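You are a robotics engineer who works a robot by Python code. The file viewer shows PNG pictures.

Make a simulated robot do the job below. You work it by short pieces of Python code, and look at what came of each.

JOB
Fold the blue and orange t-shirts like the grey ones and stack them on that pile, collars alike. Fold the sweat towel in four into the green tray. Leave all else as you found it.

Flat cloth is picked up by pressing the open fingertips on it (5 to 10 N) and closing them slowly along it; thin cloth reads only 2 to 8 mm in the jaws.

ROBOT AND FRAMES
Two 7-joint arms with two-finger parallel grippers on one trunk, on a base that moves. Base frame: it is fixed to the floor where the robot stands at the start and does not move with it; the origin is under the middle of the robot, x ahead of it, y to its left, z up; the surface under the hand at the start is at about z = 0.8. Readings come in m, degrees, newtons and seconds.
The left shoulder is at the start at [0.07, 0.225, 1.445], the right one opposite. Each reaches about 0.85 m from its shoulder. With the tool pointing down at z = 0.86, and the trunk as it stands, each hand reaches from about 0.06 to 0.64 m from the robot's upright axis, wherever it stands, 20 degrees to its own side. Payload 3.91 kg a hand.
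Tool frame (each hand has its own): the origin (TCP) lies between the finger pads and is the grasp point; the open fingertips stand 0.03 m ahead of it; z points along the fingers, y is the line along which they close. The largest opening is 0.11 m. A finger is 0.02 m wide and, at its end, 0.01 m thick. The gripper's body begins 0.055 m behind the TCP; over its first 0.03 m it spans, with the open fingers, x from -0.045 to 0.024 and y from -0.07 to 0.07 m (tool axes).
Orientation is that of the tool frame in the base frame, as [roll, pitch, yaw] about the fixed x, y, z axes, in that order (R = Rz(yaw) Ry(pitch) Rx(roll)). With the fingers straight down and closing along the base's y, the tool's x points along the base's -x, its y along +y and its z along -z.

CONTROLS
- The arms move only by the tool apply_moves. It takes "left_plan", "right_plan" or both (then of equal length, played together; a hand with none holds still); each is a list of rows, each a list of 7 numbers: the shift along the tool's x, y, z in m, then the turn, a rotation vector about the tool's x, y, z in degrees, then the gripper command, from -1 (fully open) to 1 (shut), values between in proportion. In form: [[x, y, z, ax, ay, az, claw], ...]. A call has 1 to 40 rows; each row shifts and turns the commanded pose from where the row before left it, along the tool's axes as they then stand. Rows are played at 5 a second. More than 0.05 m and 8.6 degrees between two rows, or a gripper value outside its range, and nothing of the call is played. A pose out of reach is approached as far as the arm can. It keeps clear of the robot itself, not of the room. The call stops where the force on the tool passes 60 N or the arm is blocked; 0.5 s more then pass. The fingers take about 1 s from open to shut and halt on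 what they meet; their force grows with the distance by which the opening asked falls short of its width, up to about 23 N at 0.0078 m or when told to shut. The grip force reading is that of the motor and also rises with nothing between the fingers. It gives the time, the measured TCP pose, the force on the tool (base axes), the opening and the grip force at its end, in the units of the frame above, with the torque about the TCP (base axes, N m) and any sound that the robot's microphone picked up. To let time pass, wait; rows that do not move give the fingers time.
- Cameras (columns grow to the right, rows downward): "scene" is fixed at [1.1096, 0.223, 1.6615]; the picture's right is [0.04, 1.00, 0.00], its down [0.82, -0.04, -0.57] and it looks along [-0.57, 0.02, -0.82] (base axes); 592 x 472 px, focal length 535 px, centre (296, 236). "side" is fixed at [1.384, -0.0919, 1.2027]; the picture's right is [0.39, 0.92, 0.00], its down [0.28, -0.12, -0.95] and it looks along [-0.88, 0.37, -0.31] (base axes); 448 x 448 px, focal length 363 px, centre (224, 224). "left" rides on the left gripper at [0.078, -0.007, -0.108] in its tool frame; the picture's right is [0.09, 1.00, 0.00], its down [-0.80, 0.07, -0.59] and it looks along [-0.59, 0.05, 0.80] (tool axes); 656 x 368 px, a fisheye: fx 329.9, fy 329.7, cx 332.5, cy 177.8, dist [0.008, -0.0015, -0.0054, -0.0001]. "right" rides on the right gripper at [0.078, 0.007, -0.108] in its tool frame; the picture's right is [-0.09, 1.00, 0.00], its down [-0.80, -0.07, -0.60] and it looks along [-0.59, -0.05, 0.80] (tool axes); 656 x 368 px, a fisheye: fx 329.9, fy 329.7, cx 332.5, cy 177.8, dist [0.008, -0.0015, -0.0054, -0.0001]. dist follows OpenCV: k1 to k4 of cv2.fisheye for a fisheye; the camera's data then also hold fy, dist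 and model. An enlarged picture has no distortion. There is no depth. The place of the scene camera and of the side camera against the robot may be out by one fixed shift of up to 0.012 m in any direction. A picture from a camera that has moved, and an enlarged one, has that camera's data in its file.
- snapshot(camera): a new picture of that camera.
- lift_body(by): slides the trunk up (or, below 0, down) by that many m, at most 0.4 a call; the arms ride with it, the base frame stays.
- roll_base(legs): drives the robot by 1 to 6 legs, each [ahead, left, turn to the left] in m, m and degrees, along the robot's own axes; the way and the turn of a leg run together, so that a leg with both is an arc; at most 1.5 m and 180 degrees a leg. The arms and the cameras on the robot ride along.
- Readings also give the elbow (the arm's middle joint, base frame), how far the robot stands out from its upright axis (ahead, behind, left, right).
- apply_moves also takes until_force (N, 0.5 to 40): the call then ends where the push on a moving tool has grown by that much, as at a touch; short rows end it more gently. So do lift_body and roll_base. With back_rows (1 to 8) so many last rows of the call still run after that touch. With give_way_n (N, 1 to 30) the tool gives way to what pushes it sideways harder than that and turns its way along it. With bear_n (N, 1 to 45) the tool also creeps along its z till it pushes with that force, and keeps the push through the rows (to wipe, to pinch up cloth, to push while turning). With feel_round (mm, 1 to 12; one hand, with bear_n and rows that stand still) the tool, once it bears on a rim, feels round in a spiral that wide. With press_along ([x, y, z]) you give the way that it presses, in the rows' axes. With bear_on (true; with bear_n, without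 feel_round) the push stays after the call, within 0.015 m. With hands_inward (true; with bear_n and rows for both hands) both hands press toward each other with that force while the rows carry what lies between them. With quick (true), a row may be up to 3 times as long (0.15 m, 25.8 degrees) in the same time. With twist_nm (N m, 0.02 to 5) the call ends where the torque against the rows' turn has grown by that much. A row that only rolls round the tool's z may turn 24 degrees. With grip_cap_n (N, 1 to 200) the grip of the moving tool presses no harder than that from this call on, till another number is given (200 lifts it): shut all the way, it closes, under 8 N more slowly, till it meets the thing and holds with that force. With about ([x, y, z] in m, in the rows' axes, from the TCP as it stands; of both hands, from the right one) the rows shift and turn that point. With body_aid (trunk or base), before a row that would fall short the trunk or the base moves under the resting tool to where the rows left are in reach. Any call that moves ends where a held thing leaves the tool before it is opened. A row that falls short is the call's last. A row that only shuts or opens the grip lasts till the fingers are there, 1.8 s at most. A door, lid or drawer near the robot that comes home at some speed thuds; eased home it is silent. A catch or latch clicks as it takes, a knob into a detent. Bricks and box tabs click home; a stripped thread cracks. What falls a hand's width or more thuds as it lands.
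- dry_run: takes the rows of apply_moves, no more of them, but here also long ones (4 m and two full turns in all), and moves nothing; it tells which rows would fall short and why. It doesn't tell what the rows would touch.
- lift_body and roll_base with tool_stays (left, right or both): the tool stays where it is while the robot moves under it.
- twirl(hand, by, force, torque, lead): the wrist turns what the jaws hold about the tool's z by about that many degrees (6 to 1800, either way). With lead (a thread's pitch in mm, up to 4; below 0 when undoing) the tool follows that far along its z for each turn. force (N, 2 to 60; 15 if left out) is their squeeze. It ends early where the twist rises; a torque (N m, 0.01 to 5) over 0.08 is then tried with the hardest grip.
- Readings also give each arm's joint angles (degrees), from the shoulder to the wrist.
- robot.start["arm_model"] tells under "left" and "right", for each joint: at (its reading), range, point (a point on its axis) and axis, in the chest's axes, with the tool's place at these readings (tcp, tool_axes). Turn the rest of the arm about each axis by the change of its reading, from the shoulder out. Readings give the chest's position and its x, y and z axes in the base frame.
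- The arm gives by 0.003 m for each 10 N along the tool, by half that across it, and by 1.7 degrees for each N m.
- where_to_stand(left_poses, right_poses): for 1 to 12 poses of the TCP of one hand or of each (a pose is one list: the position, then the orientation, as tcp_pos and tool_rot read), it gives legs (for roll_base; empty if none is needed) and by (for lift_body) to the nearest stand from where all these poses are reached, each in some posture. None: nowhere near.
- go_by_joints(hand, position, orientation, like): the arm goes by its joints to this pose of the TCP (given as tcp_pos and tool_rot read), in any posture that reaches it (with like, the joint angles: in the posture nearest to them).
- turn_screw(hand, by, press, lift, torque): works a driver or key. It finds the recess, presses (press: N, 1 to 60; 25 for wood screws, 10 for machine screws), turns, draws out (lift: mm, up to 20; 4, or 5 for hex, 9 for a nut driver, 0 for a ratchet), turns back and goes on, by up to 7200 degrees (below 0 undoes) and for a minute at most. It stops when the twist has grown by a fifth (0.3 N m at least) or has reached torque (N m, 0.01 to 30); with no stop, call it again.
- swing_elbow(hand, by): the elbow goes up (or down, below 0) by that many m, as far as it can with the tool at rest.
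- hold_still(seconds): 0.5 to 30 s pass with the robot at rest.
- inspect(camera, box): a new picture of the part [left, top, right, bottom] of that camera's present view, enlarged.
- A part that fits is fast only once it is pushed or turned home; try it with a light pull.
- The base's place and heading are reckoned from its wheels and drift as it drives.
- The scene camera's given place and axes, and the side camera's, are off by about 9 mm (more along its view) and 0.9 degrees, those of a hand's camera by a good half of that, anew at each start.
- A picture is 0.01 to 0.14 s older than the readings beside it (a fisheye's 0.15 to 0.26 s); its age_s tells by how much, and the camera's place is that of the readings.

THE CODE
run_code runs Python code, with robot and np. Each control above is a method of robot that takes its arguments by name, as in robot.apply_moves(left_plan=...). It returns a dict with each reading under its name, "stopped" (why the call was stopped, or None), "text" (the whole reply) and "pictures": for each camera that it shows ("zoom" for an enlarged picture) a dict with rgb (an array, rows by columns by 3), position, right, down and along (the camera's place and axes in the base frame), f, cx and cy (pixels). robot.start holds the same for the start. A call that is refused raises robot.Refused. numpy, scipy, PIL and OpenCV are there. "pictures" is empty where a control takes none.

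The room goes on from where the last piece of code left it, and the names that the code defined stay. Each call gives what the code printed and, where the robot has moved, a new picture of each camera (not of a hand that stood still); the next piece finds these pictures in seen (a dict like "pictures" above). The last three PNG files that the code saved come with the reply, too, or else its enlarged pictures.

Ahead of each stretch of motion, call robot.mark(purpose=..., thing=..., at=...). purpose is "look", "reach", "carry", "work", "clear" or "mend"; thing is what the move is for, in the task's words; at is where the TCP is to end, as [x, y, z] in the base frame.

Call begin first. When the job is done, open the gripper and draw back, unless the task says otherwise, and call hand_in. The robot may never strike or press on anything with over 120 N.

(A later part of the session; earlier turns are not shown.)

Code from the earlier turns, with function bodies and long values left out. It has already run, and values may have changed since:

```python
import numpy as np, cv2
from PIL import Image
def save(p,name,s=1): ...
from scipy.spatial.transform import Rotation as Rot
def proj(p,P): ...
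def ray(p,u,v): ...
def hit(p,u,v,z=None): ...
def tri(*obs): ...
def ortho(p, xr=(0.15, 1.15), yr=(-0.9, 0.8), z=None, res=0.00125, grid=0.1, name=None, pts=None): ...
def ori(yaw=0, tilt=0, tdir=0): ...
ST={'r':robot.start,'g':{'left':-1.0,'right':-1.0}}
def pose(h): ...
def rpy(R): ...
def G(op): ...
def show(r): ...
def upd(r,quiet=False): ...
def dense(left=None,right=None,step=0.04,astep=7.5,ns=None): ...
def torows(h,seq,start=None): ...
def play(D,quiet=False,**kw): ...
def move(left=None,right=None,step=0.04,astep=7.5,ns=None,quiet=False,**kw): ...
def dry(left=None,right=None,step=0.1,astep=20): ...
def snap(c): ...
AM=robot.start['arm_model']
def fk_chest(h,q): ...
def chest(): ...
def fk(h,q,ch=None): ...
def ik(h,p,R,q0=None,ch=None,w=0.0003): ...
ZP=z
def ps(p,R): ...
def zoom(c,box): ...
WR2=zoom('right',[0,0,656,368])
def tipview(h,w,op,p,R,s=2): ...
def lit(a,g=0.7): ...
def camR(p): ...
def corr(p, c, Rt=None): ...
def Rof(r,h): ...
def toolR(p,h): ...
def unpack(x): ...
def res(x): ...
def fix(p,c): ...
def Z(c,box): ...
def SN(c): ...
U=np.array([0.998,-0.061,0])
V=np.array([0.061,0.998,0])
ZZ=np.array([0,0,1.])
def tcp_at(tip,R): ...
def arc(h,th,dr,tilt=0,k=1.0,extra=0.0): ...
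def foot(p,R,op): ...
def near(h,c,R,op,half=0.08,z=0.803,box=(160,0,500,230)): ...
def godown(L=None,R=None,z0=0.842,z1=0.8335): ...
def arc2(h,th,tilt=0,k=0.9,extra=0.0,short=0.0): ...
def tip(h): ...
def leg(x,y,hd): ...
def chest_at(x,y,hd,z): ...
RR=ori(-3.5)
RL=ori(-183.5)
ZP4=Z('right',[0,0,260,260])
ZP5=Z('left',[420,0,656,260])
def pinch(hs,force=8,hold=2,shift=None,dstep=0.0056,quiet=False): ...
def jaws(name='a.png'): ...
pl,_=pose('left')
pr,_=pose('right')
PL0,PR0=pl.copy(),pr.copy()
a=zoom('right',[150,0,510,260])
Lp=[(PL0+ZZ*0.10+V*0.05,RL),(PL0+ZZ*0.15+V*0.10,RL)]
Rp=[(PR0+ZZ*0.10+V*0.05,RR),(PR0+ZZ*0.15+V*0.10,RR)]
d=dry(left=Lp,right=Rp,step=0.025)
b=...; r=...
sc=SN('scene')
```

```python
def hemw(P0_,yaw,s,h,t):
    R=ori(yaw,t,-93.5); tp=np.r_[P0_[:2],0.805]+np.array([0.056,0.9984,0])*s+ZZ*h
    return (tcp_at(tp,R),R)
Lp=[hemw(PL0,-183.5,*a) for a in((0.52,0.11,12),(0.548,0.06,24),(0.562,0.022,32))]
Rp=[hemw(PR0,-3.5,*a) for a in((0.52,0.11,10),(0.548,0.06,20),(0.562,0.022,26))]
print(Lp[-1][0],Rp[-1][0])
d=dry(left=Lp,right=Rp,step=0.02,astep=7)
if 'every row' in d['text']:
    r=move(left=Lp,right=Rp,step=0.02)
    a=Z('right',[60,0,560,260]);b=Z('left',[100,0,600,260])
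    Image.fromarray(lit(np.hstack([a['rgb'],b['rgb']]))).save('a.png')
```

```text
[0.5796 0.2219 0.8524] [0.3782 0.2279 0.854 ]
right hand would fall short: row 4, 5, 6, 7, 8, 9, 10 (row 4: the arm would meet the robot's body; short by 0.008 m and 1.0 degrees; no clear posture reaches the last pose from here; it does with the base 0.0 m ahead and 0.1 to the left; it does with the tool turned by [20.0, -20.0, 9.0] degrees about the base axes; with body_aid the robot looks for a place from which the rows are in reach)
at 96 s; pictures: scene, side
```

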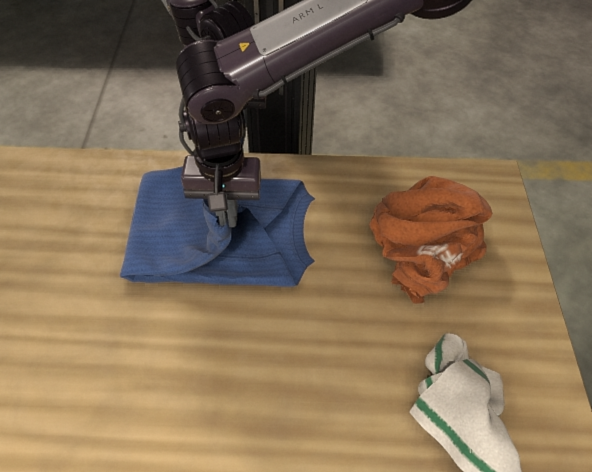

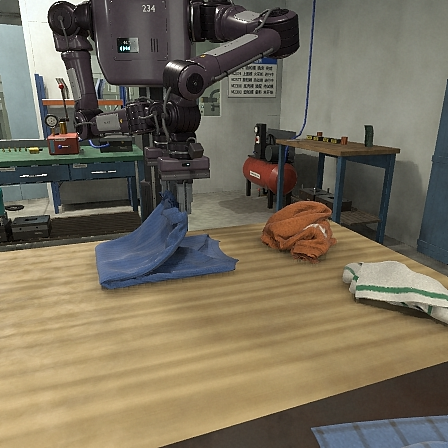

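```python
b=ST['r']['robot x, y, heading']
r=upd(robot.roll_base(legs=[leg(b[0],b[1]+0.15,b[2])],tool_stays='both'))
d=dry(left=Lp,right=Rp,step=0.02,astep=7)
if 'every row' in d['text']:
    r=move(left=Lp,right=Rp,step=0.02)
    a=Z('right',[60,0,560,260]);b=Z('left',[100,0,600,260])
    Image.fromarray(lit(np.hstack([a['rgb'],b['rgb']]))).save('a.png')
```

```text
t 99.8 stopped: None
  left [0.5711, 0.1311, 0.9844] [-179.8, -0.4, -3.6] F [0.1, 1.4, 0.5] op 0.0032 gf 22.7 q [73.6, 6.4, -100.5, 55.8, -70.6, -7.3, -18.3] el [0.497, 0.393, 1.347]
  right [0.3713, 0.1421, 0.9859] [179.9, -0.2, 176.3] F [1.3, 1.3, -1.0] op 0.0086 gf 8.0 q [-9.3, -0.6, -24.8, 107.7, -25.1, -100.4, 27.5] el [0.016, 0.121, 1.137]
  base [0.0733, 0.3318, -25.3] chest [0.0772, 0.3282, 1.4355]
every row is in reach
t 102.8 stopped: None
  left [0.5792, 0.2219, 0.8533] [148.0, -0.2, -3.6] F [-0.2, -0.6, 1.9] op 0.0032 gf 23.4 q [51.6, 33.1, -99.5, 64.8, -23.8, 5.1, -42.2] el [0.479, 0.55, 1.27]
  right [0.3788, 0.2285, 0.8543] [-153.9, 0.0, 176.6] F [0.2, -0.6, 1.4] op 0.0082 gf 6.8 q [17.8, -1.2, -73.7, 66.2, -12.4, -92.4, 60.4] el [0.137, 0.079, 1.152]
  base [0.0733, 0.3317, -25.3] chest [0.0776, 0.3306, 1.4355]
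   left joints allow a turn about the tool's z of: [160.0, -310.0] | right joints allow a turn about the tool's z of: [120.0, -80.0]
at 103 s; pictures: scene, right, left, side, a.png
```

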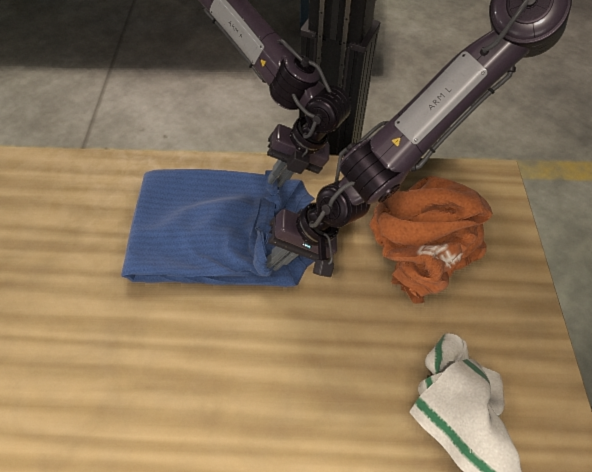

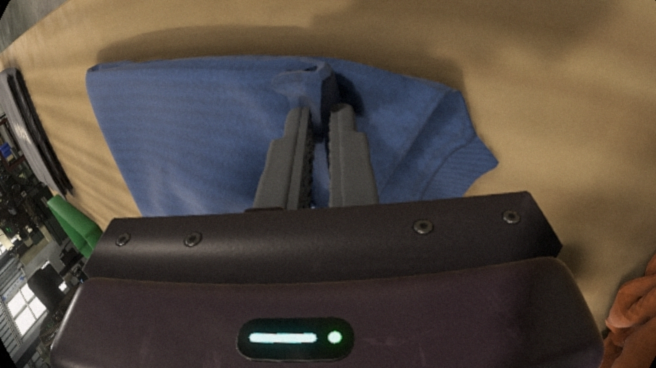

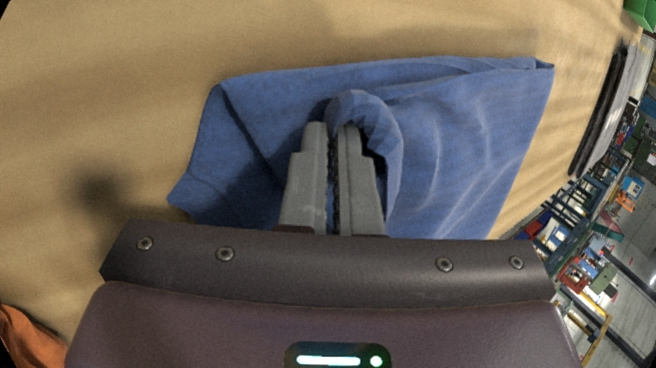

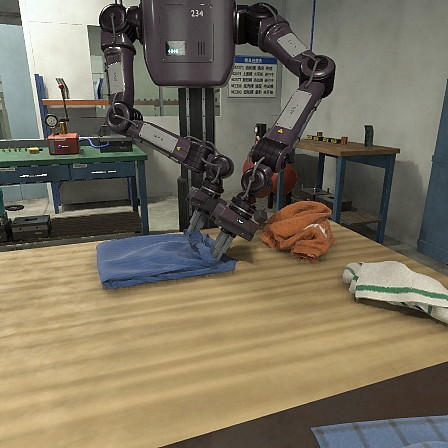

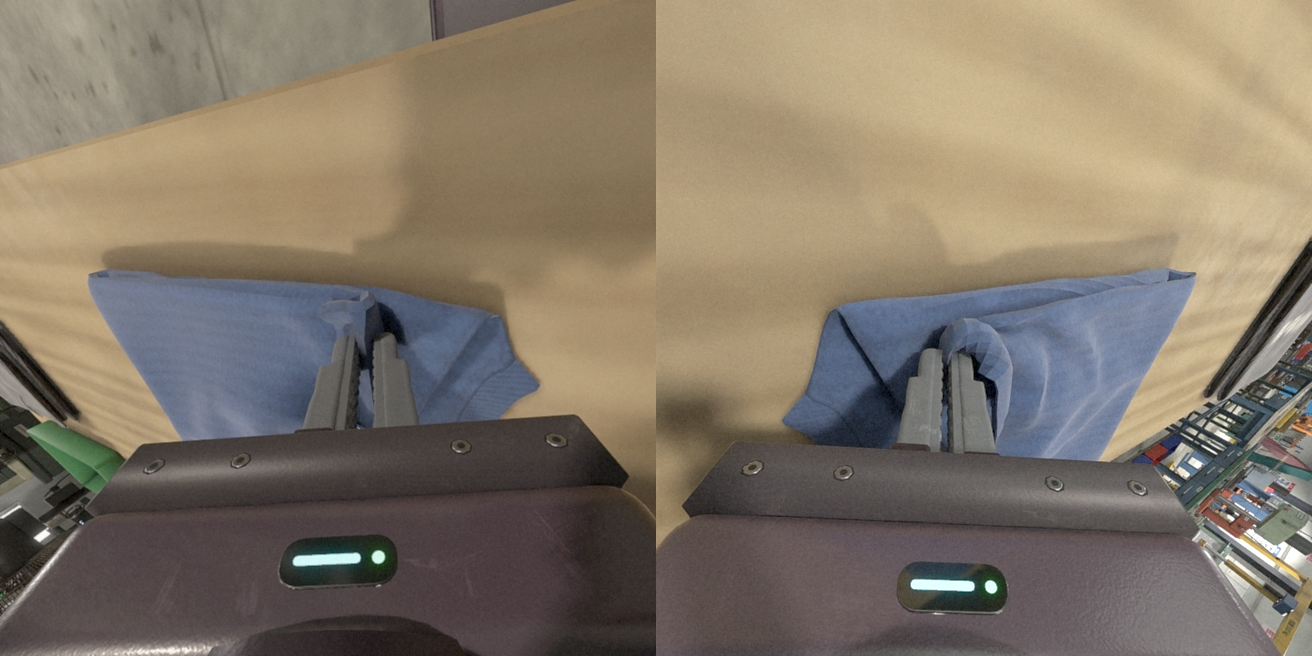

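```python
robot.mark(purpose='clear',thing='hem of blue t-shirt',at=[0.58,0.25,0.92])
tl,tr=tip('left'),tip('right'); _,Rl=pose('left'); _,Rr=pose('right')
def W(tp,R,g=None): return (tcp_at(tp,R),R,g)
Lp=[W(tl+V*0.004+ZZ*0.004,Rl,G(0.03)),W(tl+V*0.008+ZZ*0.005,Rl),W(tl+V*0.05+ZZ*0.0,ori(-183.5,15,-93.5)),W(tl+V*0.05+ZZ*0.06,RL)]
Rp=[W(tr+V*0.004+ZZ*0.004,Rr,G(0.03)),W(tr+V*0.008+ZZ*0.005,Rr),W(tr+V*0.05+ZZ*0.0,ori(-3.5,12,-93.5)),W(tr+V*0.05+ZZ*0.06,RR)]
d=dry(left=Lp,right=Rp,step=0.02,astep=7)
if 'every row' in d['text']:
    r=move(left=Lp,right=Rp,step=0.02,ns=[2,2,4,3])
    a=Z('right',[100,0,460,260]);b=Z('left',[200,0,560,260])
    Image.fromarray(lit(np.hstack([a['rgb'],b['rgb']]))).save('a.png')
    c=Z('side',[85,190,255,320]); Image.fromarray(lit(cv2.resize(c['rgb'],None,fx=2,fy=2))).save('b.png')
```

```text
every row is in reach
t 106.4 stopped: None
  left [0.5819, 0.2555, 0.9185] [179.9, 0.2, -3.4] F [0.0, 1.2, 0.4] op 0.03 gf 0.1 q [67.3, 26.1, -103.7, 70.3, -60.7, -11.2, -24.3] el [0.511, 0.498, 1.324]
  right [0.3808, 0.265, 0.9173] [179.8, 0.0, 176.6] F [0.6, 0.5, -1.1] op 0.03 gf 0.1 q [0.8, 0.0, -48.1, 88.4, -22.1, -88.5, 48.1] el [0.061, 0.104, 1.136]
  base [0.0733, 0.3317, -25.3] chest [0.0769, 0.3295, 1.4351]
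   left joints allow a turn about the tool's z of: [170.0, -350.0] | right joints allow a turn about the tool's z of: [170.0, -340.0]
at 106 s; pictures: scene, right, left, side, a.png, b.png
```

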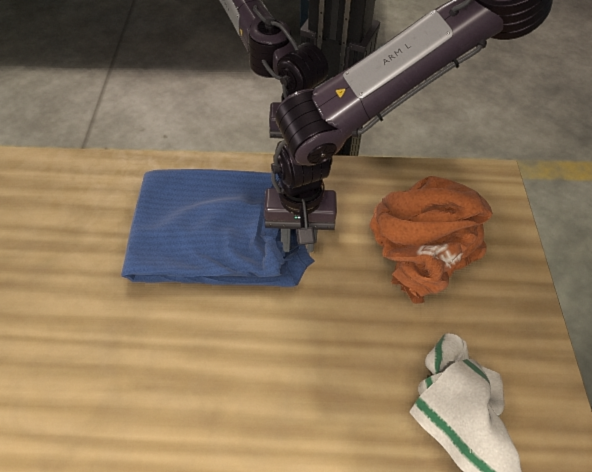

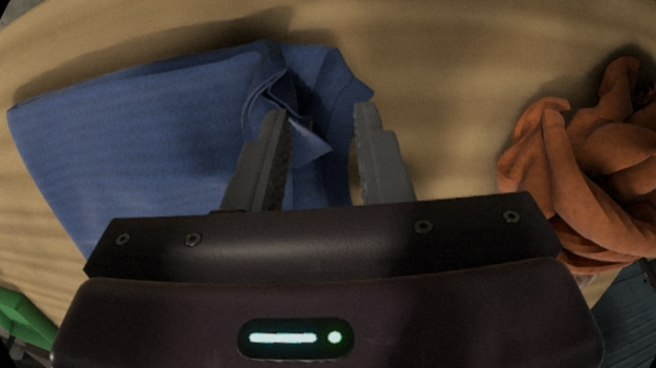

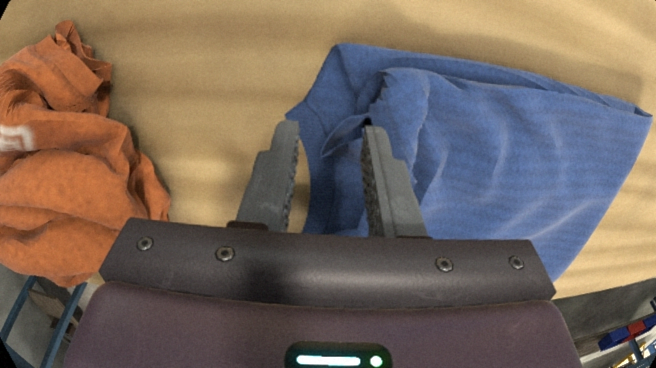

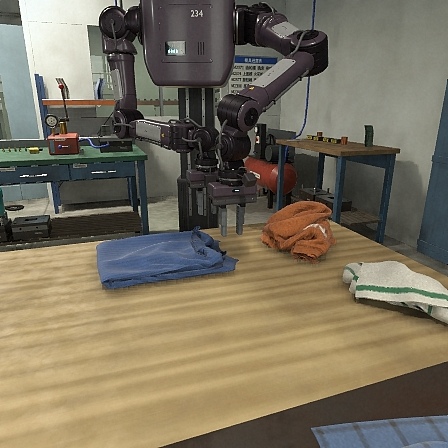

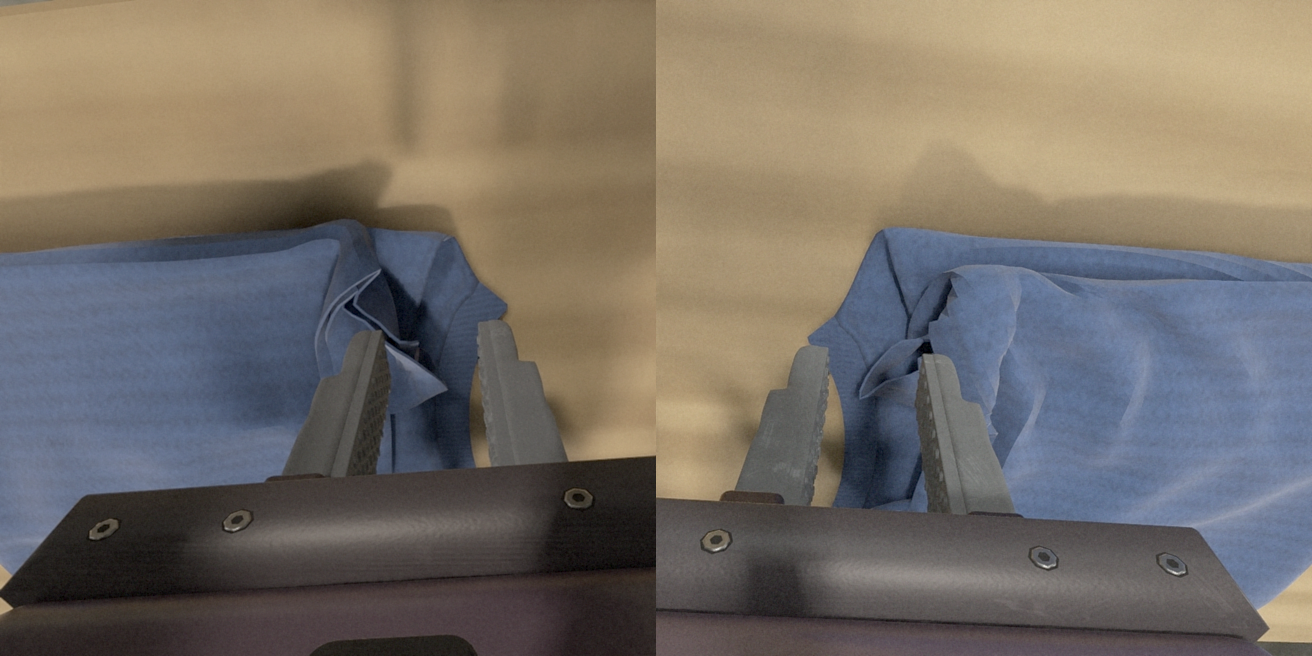

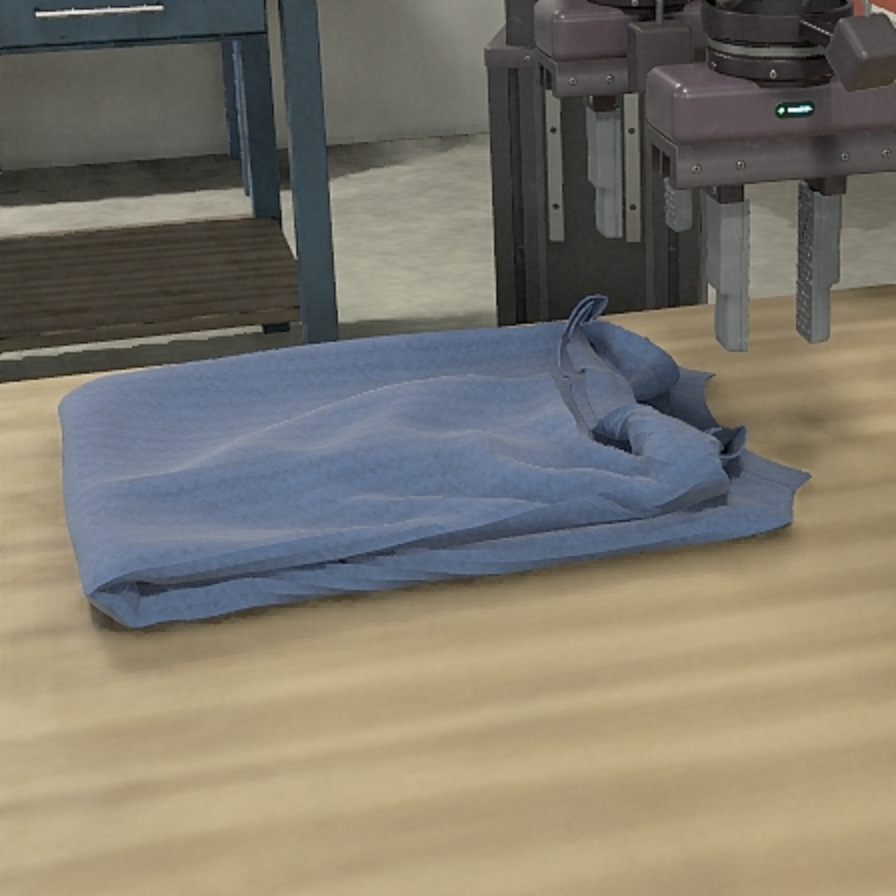

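```python
def grey_o(p,xr,yr,z,res):
    im=ortho(p,xr,yr,z=z,res=res,grid=None).astype(np.float32); return im.mean(2),(im.sum(2)>0)
def sweep(cams,xr,yr,zs,res=0.001,win=17):
    best=[]
    for z in zs:
        Gs=[grey_o(p,xr,yr,z,res) for p in cams]; N=[]
        for g,m in Gs:
            g=cv2.GaussianBlur(g,(0,0),1.0); d=g-cv2.GaussianBlur(g,(0,0),5); N.append(d)
        sc=0
        for i in range(len(N)):
            for j in range(i):
                bl=lambda a:cv2.GaussianBlur(a,(0,0),win/3)
                sc=sc+bl(N[i]*N[j])/np.sqrt(bl(N[i]**2)*bl(N[j]**2)+1e-3)
        best.append(sc/(len(N)*(len(N)-1)/2))
    B=np.array(best); return np.array(zs)[B.argmax(0)],B.max(0)
def hmap(H,Sx,xr,yr,name,res=0.001,z0=0.79,z1=0.87,thr=0.35,up=2):
    im=cv2.applyColorMap(np.clip((H-z0)/(z1-z0)*255,0,255).astype(np.uint8),cv2.COLORMAP_TURBO)[...,::-1].copy(); im[Sx<thr]=0
    im=cv2.resize(im,None,fx=up,fy=up,interpolation=cv2.INTER_NEAREST)
    for x in np.arange(xr[0]+0.02,xr[1],0.03):
        for y in np.arange(yr[0]+0.02,yr[1],0.03):
            i,j=int((x-xr[0])/res),int((y-yr[0])/res)
            if i<H.shape[0] and j<H.shape[1] and Sx[i,j]>thr: cv2.putText(im,'%d'%round((H[i,j]-0.8)*1000),(j*up-8,i*up+4),0,0.4,(255,255,255),1)
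    Image.fromarray(im).save(name)
a=Z('right',[60,0,460,260]);b=Z('left',[200,0,600,260]); c=Z('scene',[110,150,330,310]); e=Z('side',[85,190,255,320])
xr,yr=(0.32,0.64),(-0.08,0.32)
H,Sx=sweep([a,b],xr,yr,np.arange(0.795,0.87,0.002)); hmap(H,Sx,xr,yr,'a.png')
Image.fromarray(lit(np.hstack([ortho(p,xr,yr,z=0.83,res=0.0006,grid=0.05) for p in(a,b)]))).save('b.png')
```

```text
at 106 s; pictures: a.png, b.png
```

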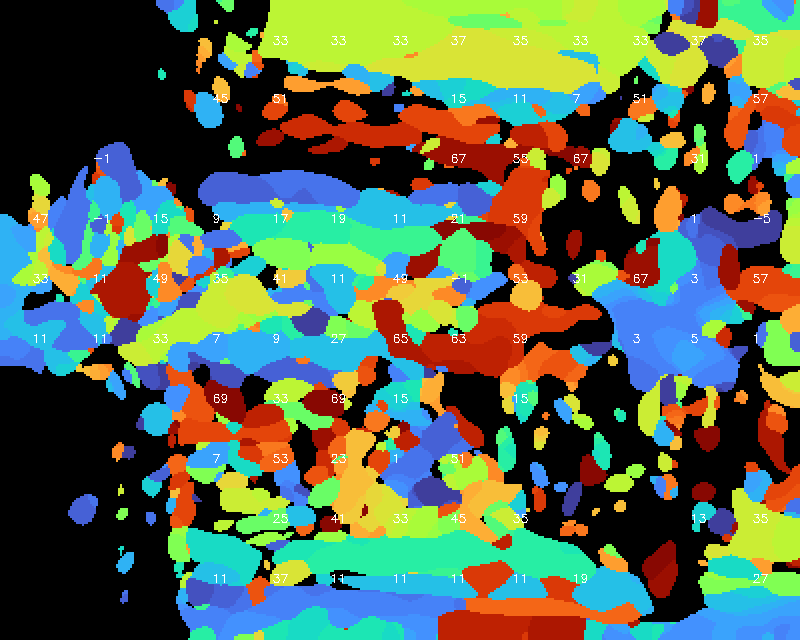

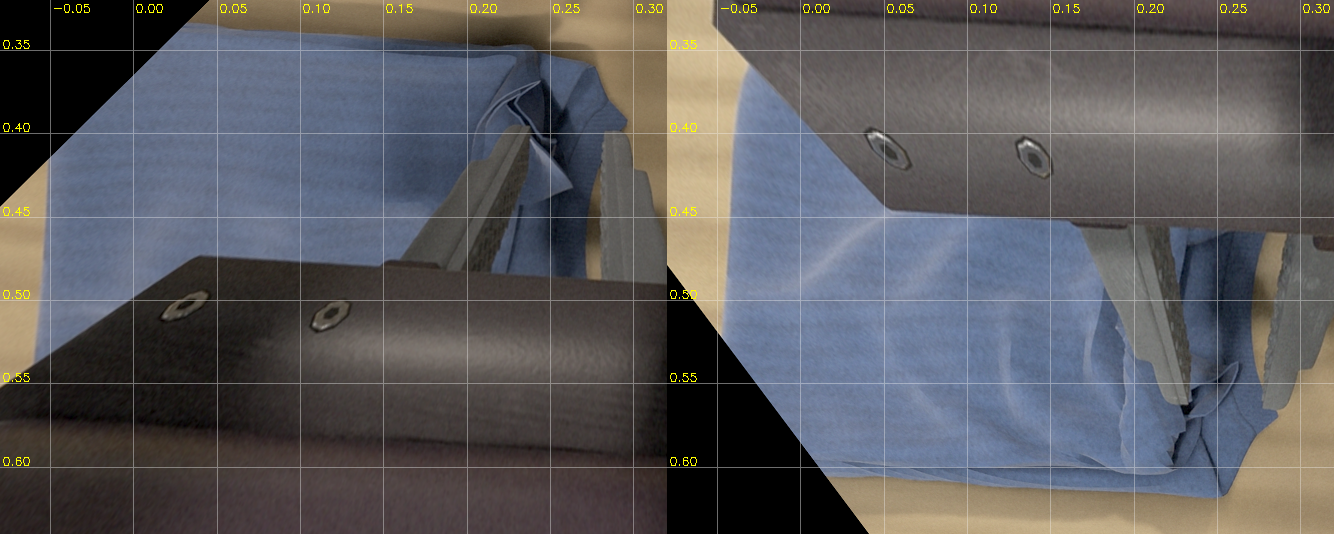

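```python
def uv(p,x,y,z): u,v=proj(p,[x,y,z]); return (p,float(u),float(v))
print(tri((e,604/2,297/2),uv(a,0.369,0.244,0.83)))
print(tri((e,745/2,428/2),uv(b,0.538,0.261,0.83)))
print(tri((e,596/2,432/2),uv(b,0.518,0.192,0.83)))
print(tri((e,728/2,470/2),uv(b,0.597,0.222,0.83)))
print(tri((e,810/2,474/2),uv(b,0.568,0.286,0.83)))
print(tri((e,87/2,596/2),(SN('scene'),123,274)),tri((e,60/2,405/2),(SN('scene'),143,174)))
Image.fromarray(lit(cv2.resize(c['rgb'],None,fx=1.8,fy=1.8))).save('a.png')
```

```text
(array([0.3653, 0.2483, 0.844 ]), [0.0019321808804442036, 0.0019321808804441637])
(array([0.5368, 0.2633, 0.8253]), [0.0026858015353738926, 0.002685801535373943])
(array([0.5164, 0.1917, 0.8266]), [0.00098481530299607, 0.0009848153029961256])
(array([0.6007, 0.226 , 0.8346]), [0.003621791788925763, 0.003621791788925656])
(array([0.5556, 0.292 , 0.8017]), [0.002142611398162758, 0.0021426113981627823])
(array([ 0.5863, -0.0622,  0.8189]), [0.0008025652746976662, 0.000802565274697725]) (array([ 0.3413, -0.0561,  0.8164]), [0.0031859775187372667, 0.0031859775187372368])
at 106 s; pictures: a.png
```

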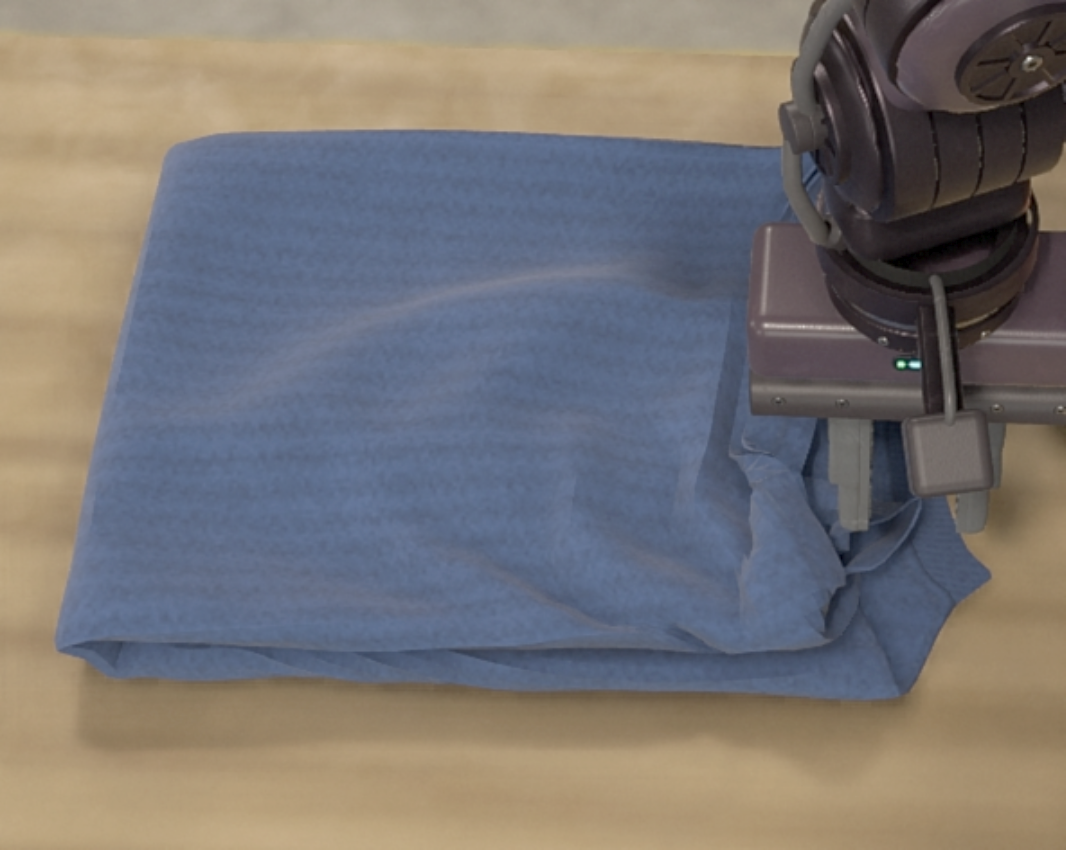

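```python
robot.mark(purpose='work',thing='smooth the hem of the blue t-shirt',at=[0.565,0.285,0.852])
Lp=[((0.56,0.185,0.895),RL,G(0.008)),((0.558,0.16,0.852),),((0.562,0.23,0.851),),((0.565,0.285,0.848),),((0.565,0.29,0.92),)]
Rp=[((0.388,0.20,0.90),RR,G(0.008)),((0.386,0.178,0.857),),((0.39,0.24,0.855),),((0.393,0.295,0.85),),((0.393,0.30,0.92),)]
d=dry(left=Lp,right=Rp,step=0.03,astep=7)
if 'every row' in d['text']:
    r=move(left=Lp,right=Rp,step=[0.03,0.02,0.012,0.012,0.03])
    a=Z('right',[60,0,420,260]);b=Z('left',[240,0,600,260])
    Image.fromarray(lit(np.hstack([a['rgb'],b['rgb']]))).save('a.png')
    c=Z('side',[85,190,255,320]); Image.fromarray(lit(cv2.resize(c['rgb'],None,fx=2,fy=2))).save('b.png')
```

```text
every row is in reach
t 111.5 stopped: None
  left [0.5645, 0.2914, 0.9183] [-180.0, 0.0, -3.5] F [1.1, 0.8, 0.6] op 0.0071 gf 0.1 q [66.9, 33.1, -104.6, 79.6, -59.4, -14.3, -22.9] el [0.511, 0.535, 1.328]
  right [0.3926, 0.3, 0.9202] [-179.6, 0.0, 176.2] F [0.6, 0.5, 0.0] op 0.0073 gf 0.0 q [3.8, -3.9, -53.4, 83.5, -15.3, -88.9, 47.0] el [0.083, 0.117, 1.139]
  base [0.0733, 0.3317, -25.3] chest [0.0774, 0.3308, 1.4354]
   left joints allow a turn about the tool's z of: [170.0, -320.0] | right joints allow a turn about the tool's z of: [110.0, -100.0]
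at 112 s; pictures: scene, right, left, side, a.png, b.png
```

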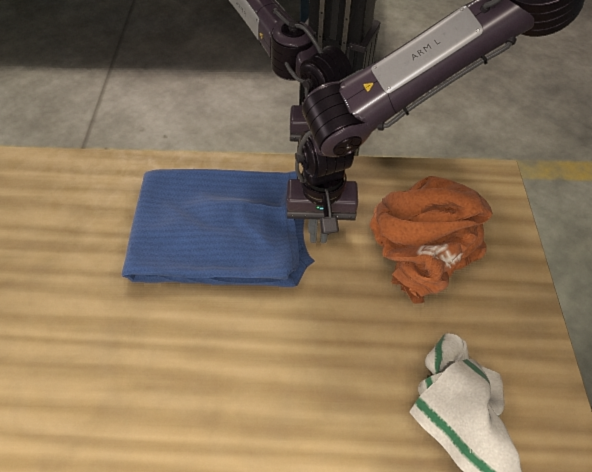

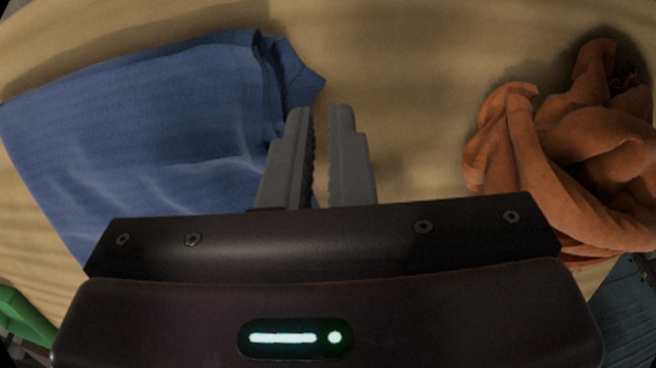

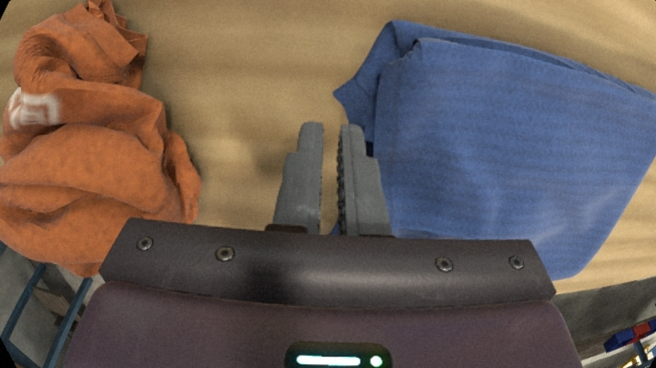

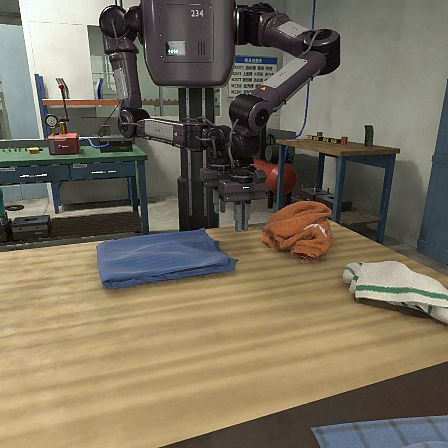

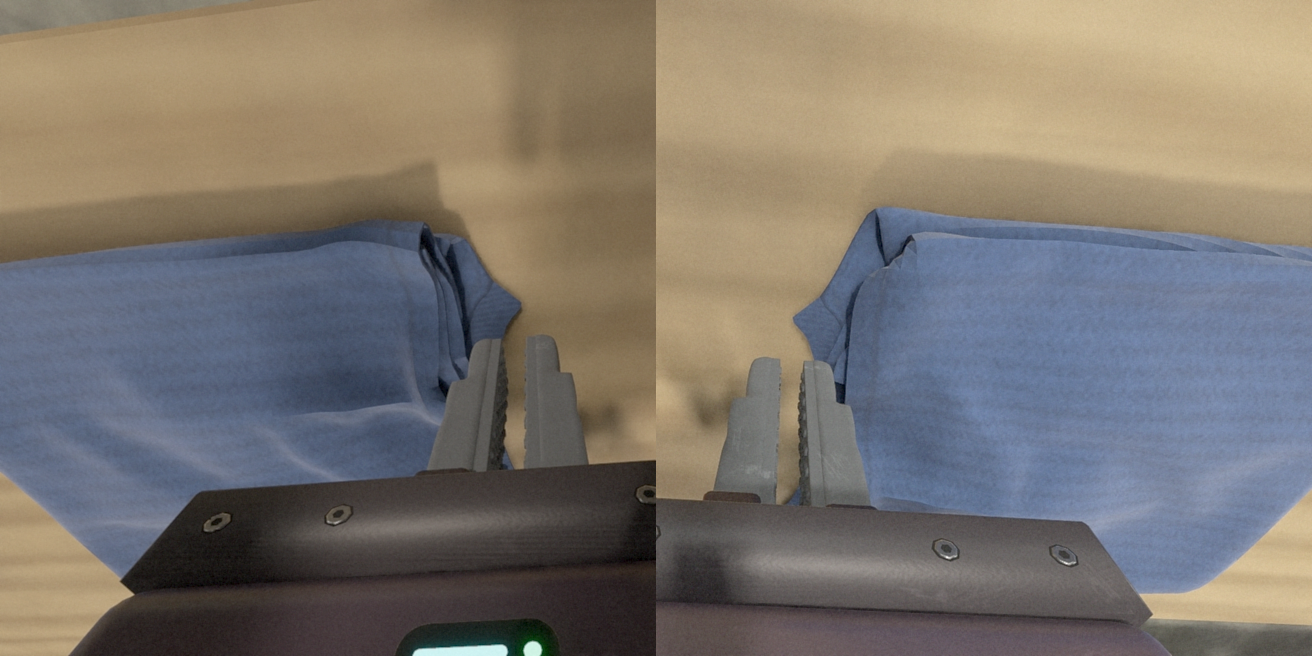

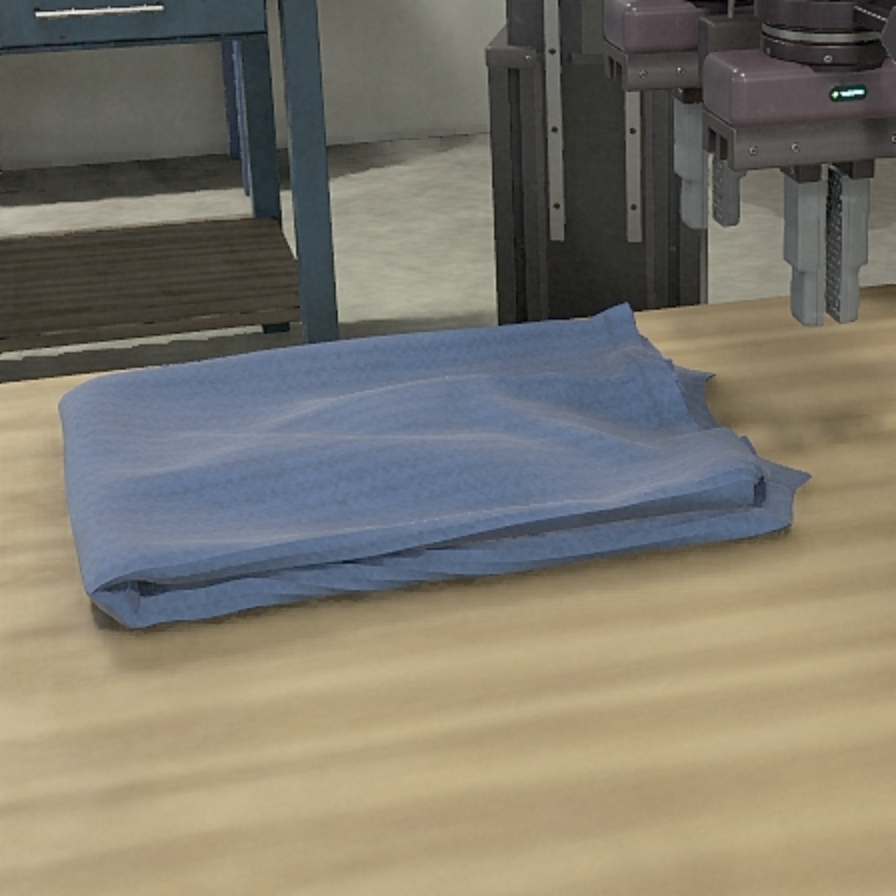

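```python
Image.fromarray(lit(np.hstack([ortho(fix(p,'right'),(0.2,0.7),(-0.82,-0.42),z=0.83,res=0.0007,grid=0.05) for p in(ZP,WR2)]))).save('a.png')
Image.fromarray(lit(np.hstack([ortho(p,(0.2,0.7),(-0.82,-0.42),z=0.83,res=0.0007,grid=0.05) for p in(ZP4,ZP5)]))).save('b.png')
def pk(c,psi,tau,half=0.095):
    # c: middle between both fingertips; psi: turn from the pick; tau: lean toward the packet
    D=Rot.from_euler('z',psi,degrees=True).as_matrix(); u=D@U
    Rl=ori(-183.5+psi,tau,86.5+psi); Rr=ori(-3.5+psi,tau,86.5+psi)
    return (tcp_at(np.array(c)+u*half,Rl),Rl),(tcp_at(np.array(c)-u*half,Rr),Rr)
qL=ST['r']['left_joint angles']; qR=ST['r']['right_joint angles']
ch=chest_at(0.05,-0.15,-25,1.44)
for c,psi,tau in[((0.463,-0.06,0.83),0,50),((0.465,0.02,0.97),0,25),((0.47,0.06,1.1),0,5),((0.5,0.0,1.17),20,-5),((0.55,-0.15,1.21),50,-25),((0.6,-0.3,1.22),65,-35)]:
    L_,R_=pk(c,psi,tau); a=ik('left',*L_,qL,ch); b=ik('right',*R_,qR,ch); qL,qR=a[0],b[0]; print(a,b)
```

```text
(array([ 43.7,  -1.7, -56.8,   8.2, -53.3, -79.3, -75.8]), 0.0001, 0.0, array([ 0.392, -0.09 ,  1.232])) (array([  2.3, -18.2, -16.5,  46.1, -50.3, -44.6,  36.3]), 0.0, 0.0, array([ 0.088, -0.307,  1.158]))
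(array([ 56.5,  13. , -29.5,   4. , -82. , -83. , -76.6]), 0.0804, 21.8, array([ 0.464, -0.031,  1.294])) (array([  6.2, -21. , -53.9,  71.4, -48.9, -71.9,  83.2]), 0.0001, 0.0, array([ 0.108, -0.29 ,  1.169]))
(array([  61.9,   30.4,   29.8,    4. ,  -82. , -113. , -108.2]), 0.1473, 24.3, array([0.486, 0.072, 1.337])) (array([  7.1, -21. , -77.6,  91.4,   6. , -96.4,  52. ]), 0.0492, 13.8, array([ 0.106, -0.286,  1.17 ]))
(array([  69.7,   31.8,   37.2,    4. ,  -82. , -113. ,  -92.1]), 0.1674, 17.1, array([0.496, 0.076, 1.37 ])) (array([  22.6,  -21. ,  -75.4,   95.9,   21.6, -113. ,   15.8]), 0.0389, 13.7, array([ 0.171, -0.316,  1.19 ]))
(array([  77.6,   21.9,   42.8,    4. ,  -82. , -113. ,  -55.5]), 0.1647, 29.0, array([0.506, 0.023, 1.397])) (array([  33.2,   -8.5,  -59.5,  103.1,    0. , -113. ,  -13.6]), 0.0198, 8.9, array([ 0.198, -0.4  ,  1.2  ]))
(array([ 87.2,   3.1,  -0.3,   4. , -82. , -89.6, -14.5]), 0.1236, 33.6, array([ 0.487, -0.088,  1.447])) (array([  32. ,    1.1,  -38. ,  105.8,  -10.2, -104.5,  -39.3]), 0.0, 0.0, array([ 0.178, -0.45 ,  1.194]))
at 112 s; pictures: a.png, b.png
```

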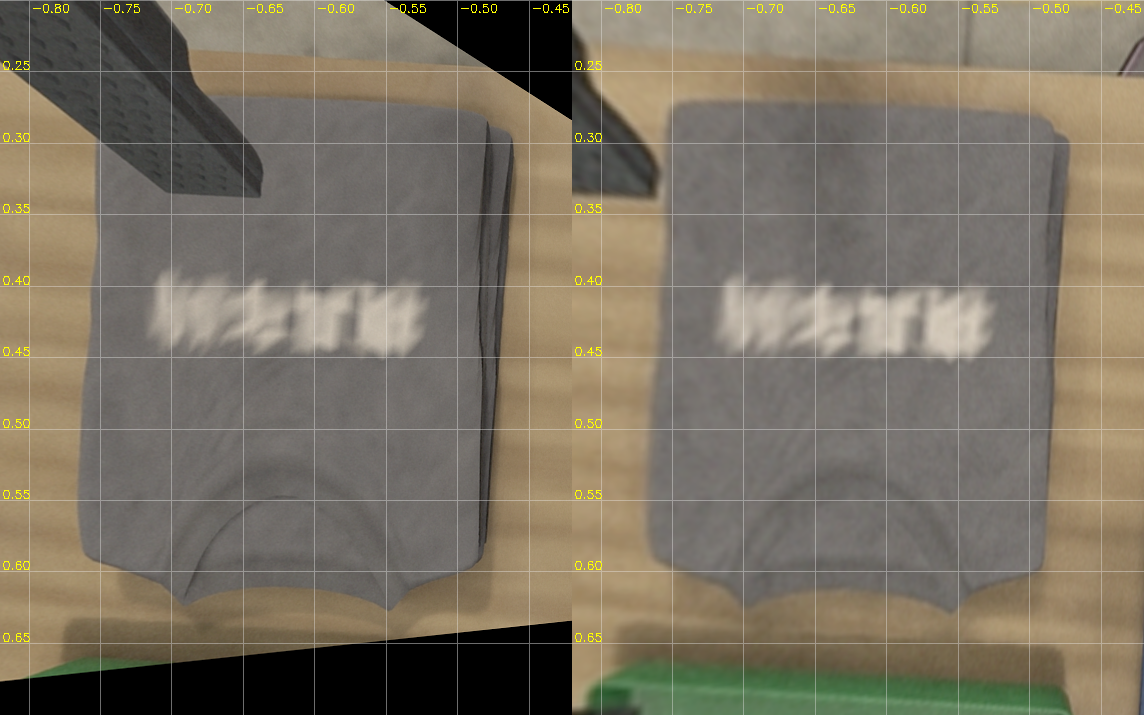

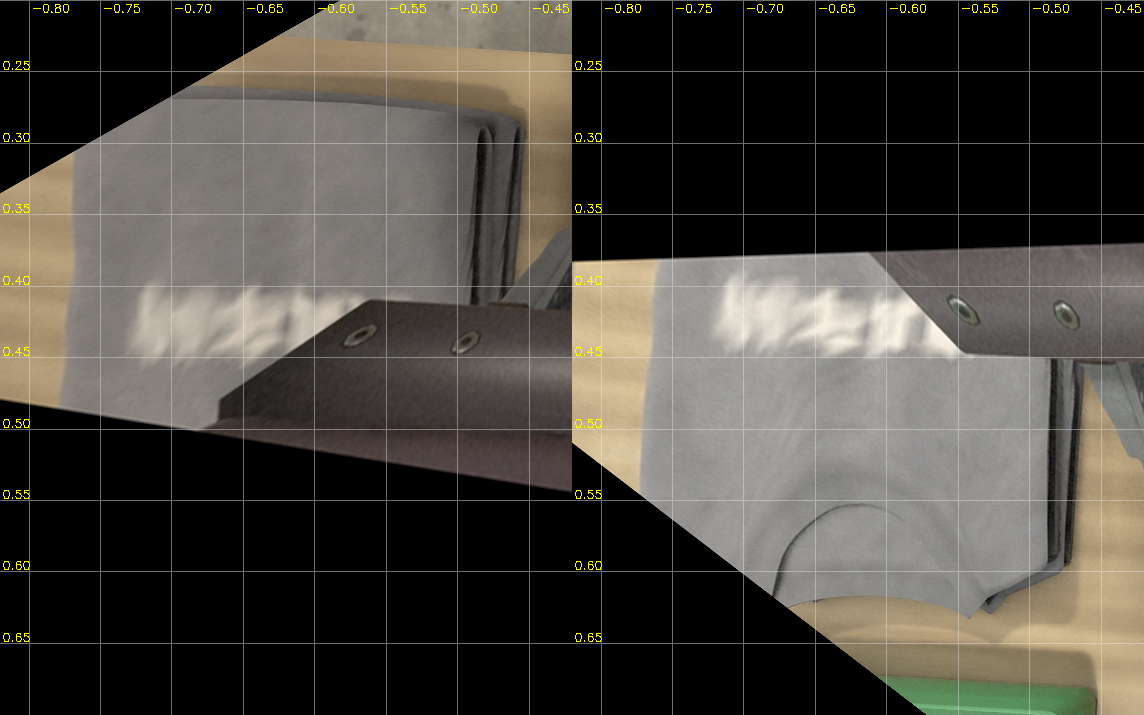

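```python
import time
AX={h:np.array(AM[h]['axis'])/np.linalg.norm(AM[h]['axis'],axis=1)[:,None] for h in AM}; PTS={h:np.array(AM[h]['point']) for h in AM}
def fkN(h,Q):
    N=len(Q); R=np.tile(np.eye(3),(N,1,1)); t=np.zeros((N,3)); P=[];A=[]
    for i in range(7):
        P.append(R@PTS[h][i]+t); A.append(R@AX[h][i])
        Ri=Rot.from_rotvec(np.radians(Q[:,i]-AM[h]['at'][i])[:,None]*AX[h][i]).as_matrix()
        t=t+np.einsum('nij,nj->ni',R,PTS[h][i]-Ri@PTS[h][i]); R=R@Ri
    return R@np.array(AM[h]['tcp'])+t,R@np.array(AM[h]['tool_axes']).T,np.stack(P,1),np.stack(A,1)
rng=np.random.default_rng(0)
def ikN(h,p,R,ch=None,N=300,Q=None,it=60):
    c,C=chest() if ch is None else ch; p=C.T@(np.asarray(p)-c); R=C.T@R; rg=np.array(AM[h]['range']); lo,hi=rg[:,0]+3,rg[:,1]-3
    if Q is None: Q=rng.uniform(lo,hi,(N,7))
    for k in range(it):
        a,A,P,X=fkN(h,Q); e=np.c_[p-a,0.25*Rot.from_matrix(R@A.transpose(0,2,1)).as_rotvec()]
        J=np.concatenate([np.cross(X,a[:,None]-P),0.25*X],2).transpose(0,2,1)
        dq=np.einsum('nij,nj->ni',J.transpose(0,2,1),np.linalg.solve(J@J.transpose(0,2,1)+0.0006*np.eye(6),e[...,None])[...,0])
        dq=np.degrees(dq); dq*=np.minimum(1,25/(np.abs(dq).max(1)[:,None]+1e-9)); Q=np.clip(Q+dq,lo,hi)
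    ok=np.linalg.norm(e,axis=1)<0.002; Q=Q[ok]; P=P[ok]
    sg=1 if h=='left' else -1
    # crude body test: arm points against the chest box and column
    pts=np.concatenate([P[:,2:3]+(P[:,3:4]-P[:,2:3])*t for t in(0.6,1)]+[P[:,3:4]+(P[:,5:6]-P[:,3:4])*t for t in(0.25,0.5,0.75,1)],1)
    bad=((np.abs(pts[...,1])<0.195)&(pts[...,0]<0.2)&(pts[...,0]>-0.2)&(pts[...,2]>-0.25)).any(1)|((np.abs(pts[...,1])<0.13)&(pts[...,0]<0.08)).any(1)
    Q=Q[~bad];P=P[~bad]
    S_,E,Wp=P[:,1],P[:,3],P[:,5]; n=Wp-S_; n/=np.linalg.norm(n,axis=1)[:,None]
    dn=np.array([0,0,-1.])-n*(-n[:,2:3]); dn/=np.linalg.norm(dn,axis=1)[:,None]; out=np.cross(n,dn)*sg
    sw=np.degrees(np.arctan2(((E-S_)*out).sum(1),((E-S_)*dn).sum(1)))
    return Q,sw,c+P@C.T
def swr(h,p,R,ch=None):
    Q,sw,P=ikN(h,p,R,ch); s=np.sort(sw)
    if not len(s): return '-'
    cut=np.where(np.diff(s)>18)[0]; st=np.r_[0,cut+1]; en=np.r_[cut,len(s)-1]
    return ' '.join('[%d,%d]'%(s[a],s[b]) for a,b in zip(st,en))
t0=time.time()
for bs in[(0.08,-0.05,-10,1.44),(0.05,-0.05,-30,1.44),(0.08,0.05,-45,1.44)]:
    ch=chest_at(*bs); print(bs)
    for c,psi,tau in[((0.463,-0.05,0.82),0,45),((0.465,0.0,0.95),0,25),((0.47,0.05,1.05),0,5),((0.48,0.05,1.13),5,-10),((0.52,-0.02,1.18),25,-25),((0.56,-0.12,1.21),50,-35)]:
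        L_,R_=pk(c,psi,tau); print('  ',c,psi,tau,'L',swr('left',*L_,ch),'R',swr('right',*R_,ch))
print(time.time()-t0)
```

```text
(0.08, -0.05, -10, 1.44)
   (0.463, -0.05, 0.82) 0 45 L - R [-18,115]
   (0.465, 0.0, 0.95) 0 25 L [11,31] [127,152] R [-16,105]
   (0.47, 0.05, 1.05) 0 5 L [106,144] R [105,128]
   (0.48, 0.05, 1.13) 5 -10 L [96,138] R -
   (0.52, -0.02, 1.18) 25 -25 L [80,140] R -
   (0.56, -0.12, 1.21) 50 -35 L [-1,14] [71,135] R [142,162]
(0.05, -0.05, -30, 1.44)
   (0.463, -0.05, 0.82) 0 45 L [-179,-142] [-80,-78] [-57,-31] [10,57] [76,82] [102,173] R [14,115]
   (0.465, 0.0, 0.95) 0 25 L [10,36] [122,148] R [30,121]
   (0.47, 0.05, 1.05) 0 5 L [-141,-140] [105,154] R -
   (0.48, 0.05, 1.13) 5 -10 L [-160,-126] [96,157] R -
   (0.52, -0.02, 1.18) 25 -25 L [-170,-129] [81,103] [125,154] R -
   (0.56, -0.12, 1.21) 50 -35 L [-152,-148] [-5,7] [72,149] R [138,148]
(0.08, 0.05, -45, 1.44)
   (0.463, -0.05, 0.82) 0 45 L [-179,-157] [-82,-82] [-53,-46] [-10,173] R [68,121]
   (0.465, 0.0, 0.95) 0 25 L [122,146] R [36,131]
   (0.47, 0.05, 1.05) 0 5 L [-140,-140] [105,157] R -
   (0.48, 0.05, 1.13) 5 -10 L [-166,-128] [94,157] R -
   (0.52, -0.02, 1.18) 25 -25 L [-179,-126] [80,152] [177,177] R -
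   (0.56, -0.12, 1.21) 50 -35 L [-8,31] [81,149] R [28,44] [125,157]
8.043680429458618
at 112 s; pictures: none, as the robot has not moved
```

```python
def pk2(c,psi,tl,tr,half=0.095):
    D=Rot.from_euler('z',psi,degrees=True).as_matrix(); u=D@U
    Rl=ori(-183.5+psi,*tl); Rr=ori(-3.5+psi,*tr)
    return (tcp_at(np.array(c)+u*half,Rl),Rl),(tcp_at(np.array(c)-u*half,Rr),Rr)
for bs in[(0.03,0.0,-25),(0.05,0.05,-35),(0.0,0.0,-20)]:
    print(bs)
    for zc,c,psi,tl,tr in[(1.3,(0.463,-0.05,0.82),0,(45,86.5),(45,86.5)),(1.3,(0.465,-0.02,0.88),0,(30,80),(35,80)),(1.44,(0.465,-0.02,1.02),0,(30,80),(35,80)),(1.44,(0.48,0.0,1.10),0,(12,30),(28,50)),(1.44,(0.51,-0.02,1.15),10,(18,-30),(28,20)),(1.44,(0.55,-0.1,1.19),35,(28,-40),(30,0)),(1.44,(0.58,-0.22,1.21),65,(35,-25),(35,-25))]:
        ch=chest_at(*bs,zc); L_,R_=pk2(c,psi,tl,tr); print('  ',zc,c,psi,'L',swr('left',*L_,ch),'R',swr('right',*R_,ch))
```

```text
(0.03, 0.0, -25)
   1.3 (0.463, -0.05, 0.82) 0 L [53,62] [111,123] [158,159] R [23,127]
   1.3 (0.465, -0.02, 0.88) 0 L [144,156] R [32,132]
   1.44 (0.465, -0.02, 1.02) 0 L [144,156] R [33,132]
   1.44 (0.48, 0.0, 1.1) 0 L [111,143] R [59,106] [146,158]
   1.44 (0.51, -0.02, 1.15) 10 L [-8,10] [92,140] R [16,35] [88,114] [160,161]
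   1.44 (0.55, -0.1, 1.19) 35 L [-6,16] [80,140] R [3,38] [97,148]
   1.44 (0.58, -0.22, 1.21) 65 L [0,33] [90,148] R [5,40] [98,158]
(0.05, 0.05, -35)
   1.3 (0.463, -0.05, 0.82) 0 L [-175,-174] [-54,-45] [101,109] [173,173] R [38,129]
   1.3 (0.465, -0.02, 0.88) 0 L [141,154] R [42,136]
   1.44 (0.465, -0.02, 1.02) 0 L [141,154] R [43,124]
   1.44 (0.48, 0.0, 1.1) 0 L [113,140] R [59,124]
   1.44 (0.51, -0.02, 1.15) 10 L [-1,2] [95,145] R [15,29] [82,137]
   1.44 (0.55, -0.1, 1.19) 35 L [-6,20] [85,144] R [4,33] [89,143] [162,162]
   1.44 (0.58, -0.22, 1.21) 65 L [1,45] [99,145] R [6,24] [86,159]
(0.0, 0.0, -20)
   1.3 (0.463, -0.05, 0.82) 0 L [-53,-22] [15,61] [84,131] R [23,128]
   1.3 (0.465, -0.02, 0.88) 0 L [153,160] R [32,132]
   1.44 (0.465, -0.02, 1.02) 0 L [153,160] R [32,132]
   1.44 (0.48, 0.0, 1.1) 0 L [5,13] [111,148] R [58,108] [146,163]
   1.44 (0.51, -0.02, 1.15) 10 L [-5,5] [90,139] R [12,33] [87,118] [162,164]
   1.44 (0.55, -0.1, 1.19) 35 L [-5,6] [76,138] R [2,38] [96,154]
   1.44 (0.58, -0.22, 1.21) 65 L [0,16] [79,151] R [3,38] [97,154]
at 112 s; pictures: none, as the robot has not moved
```

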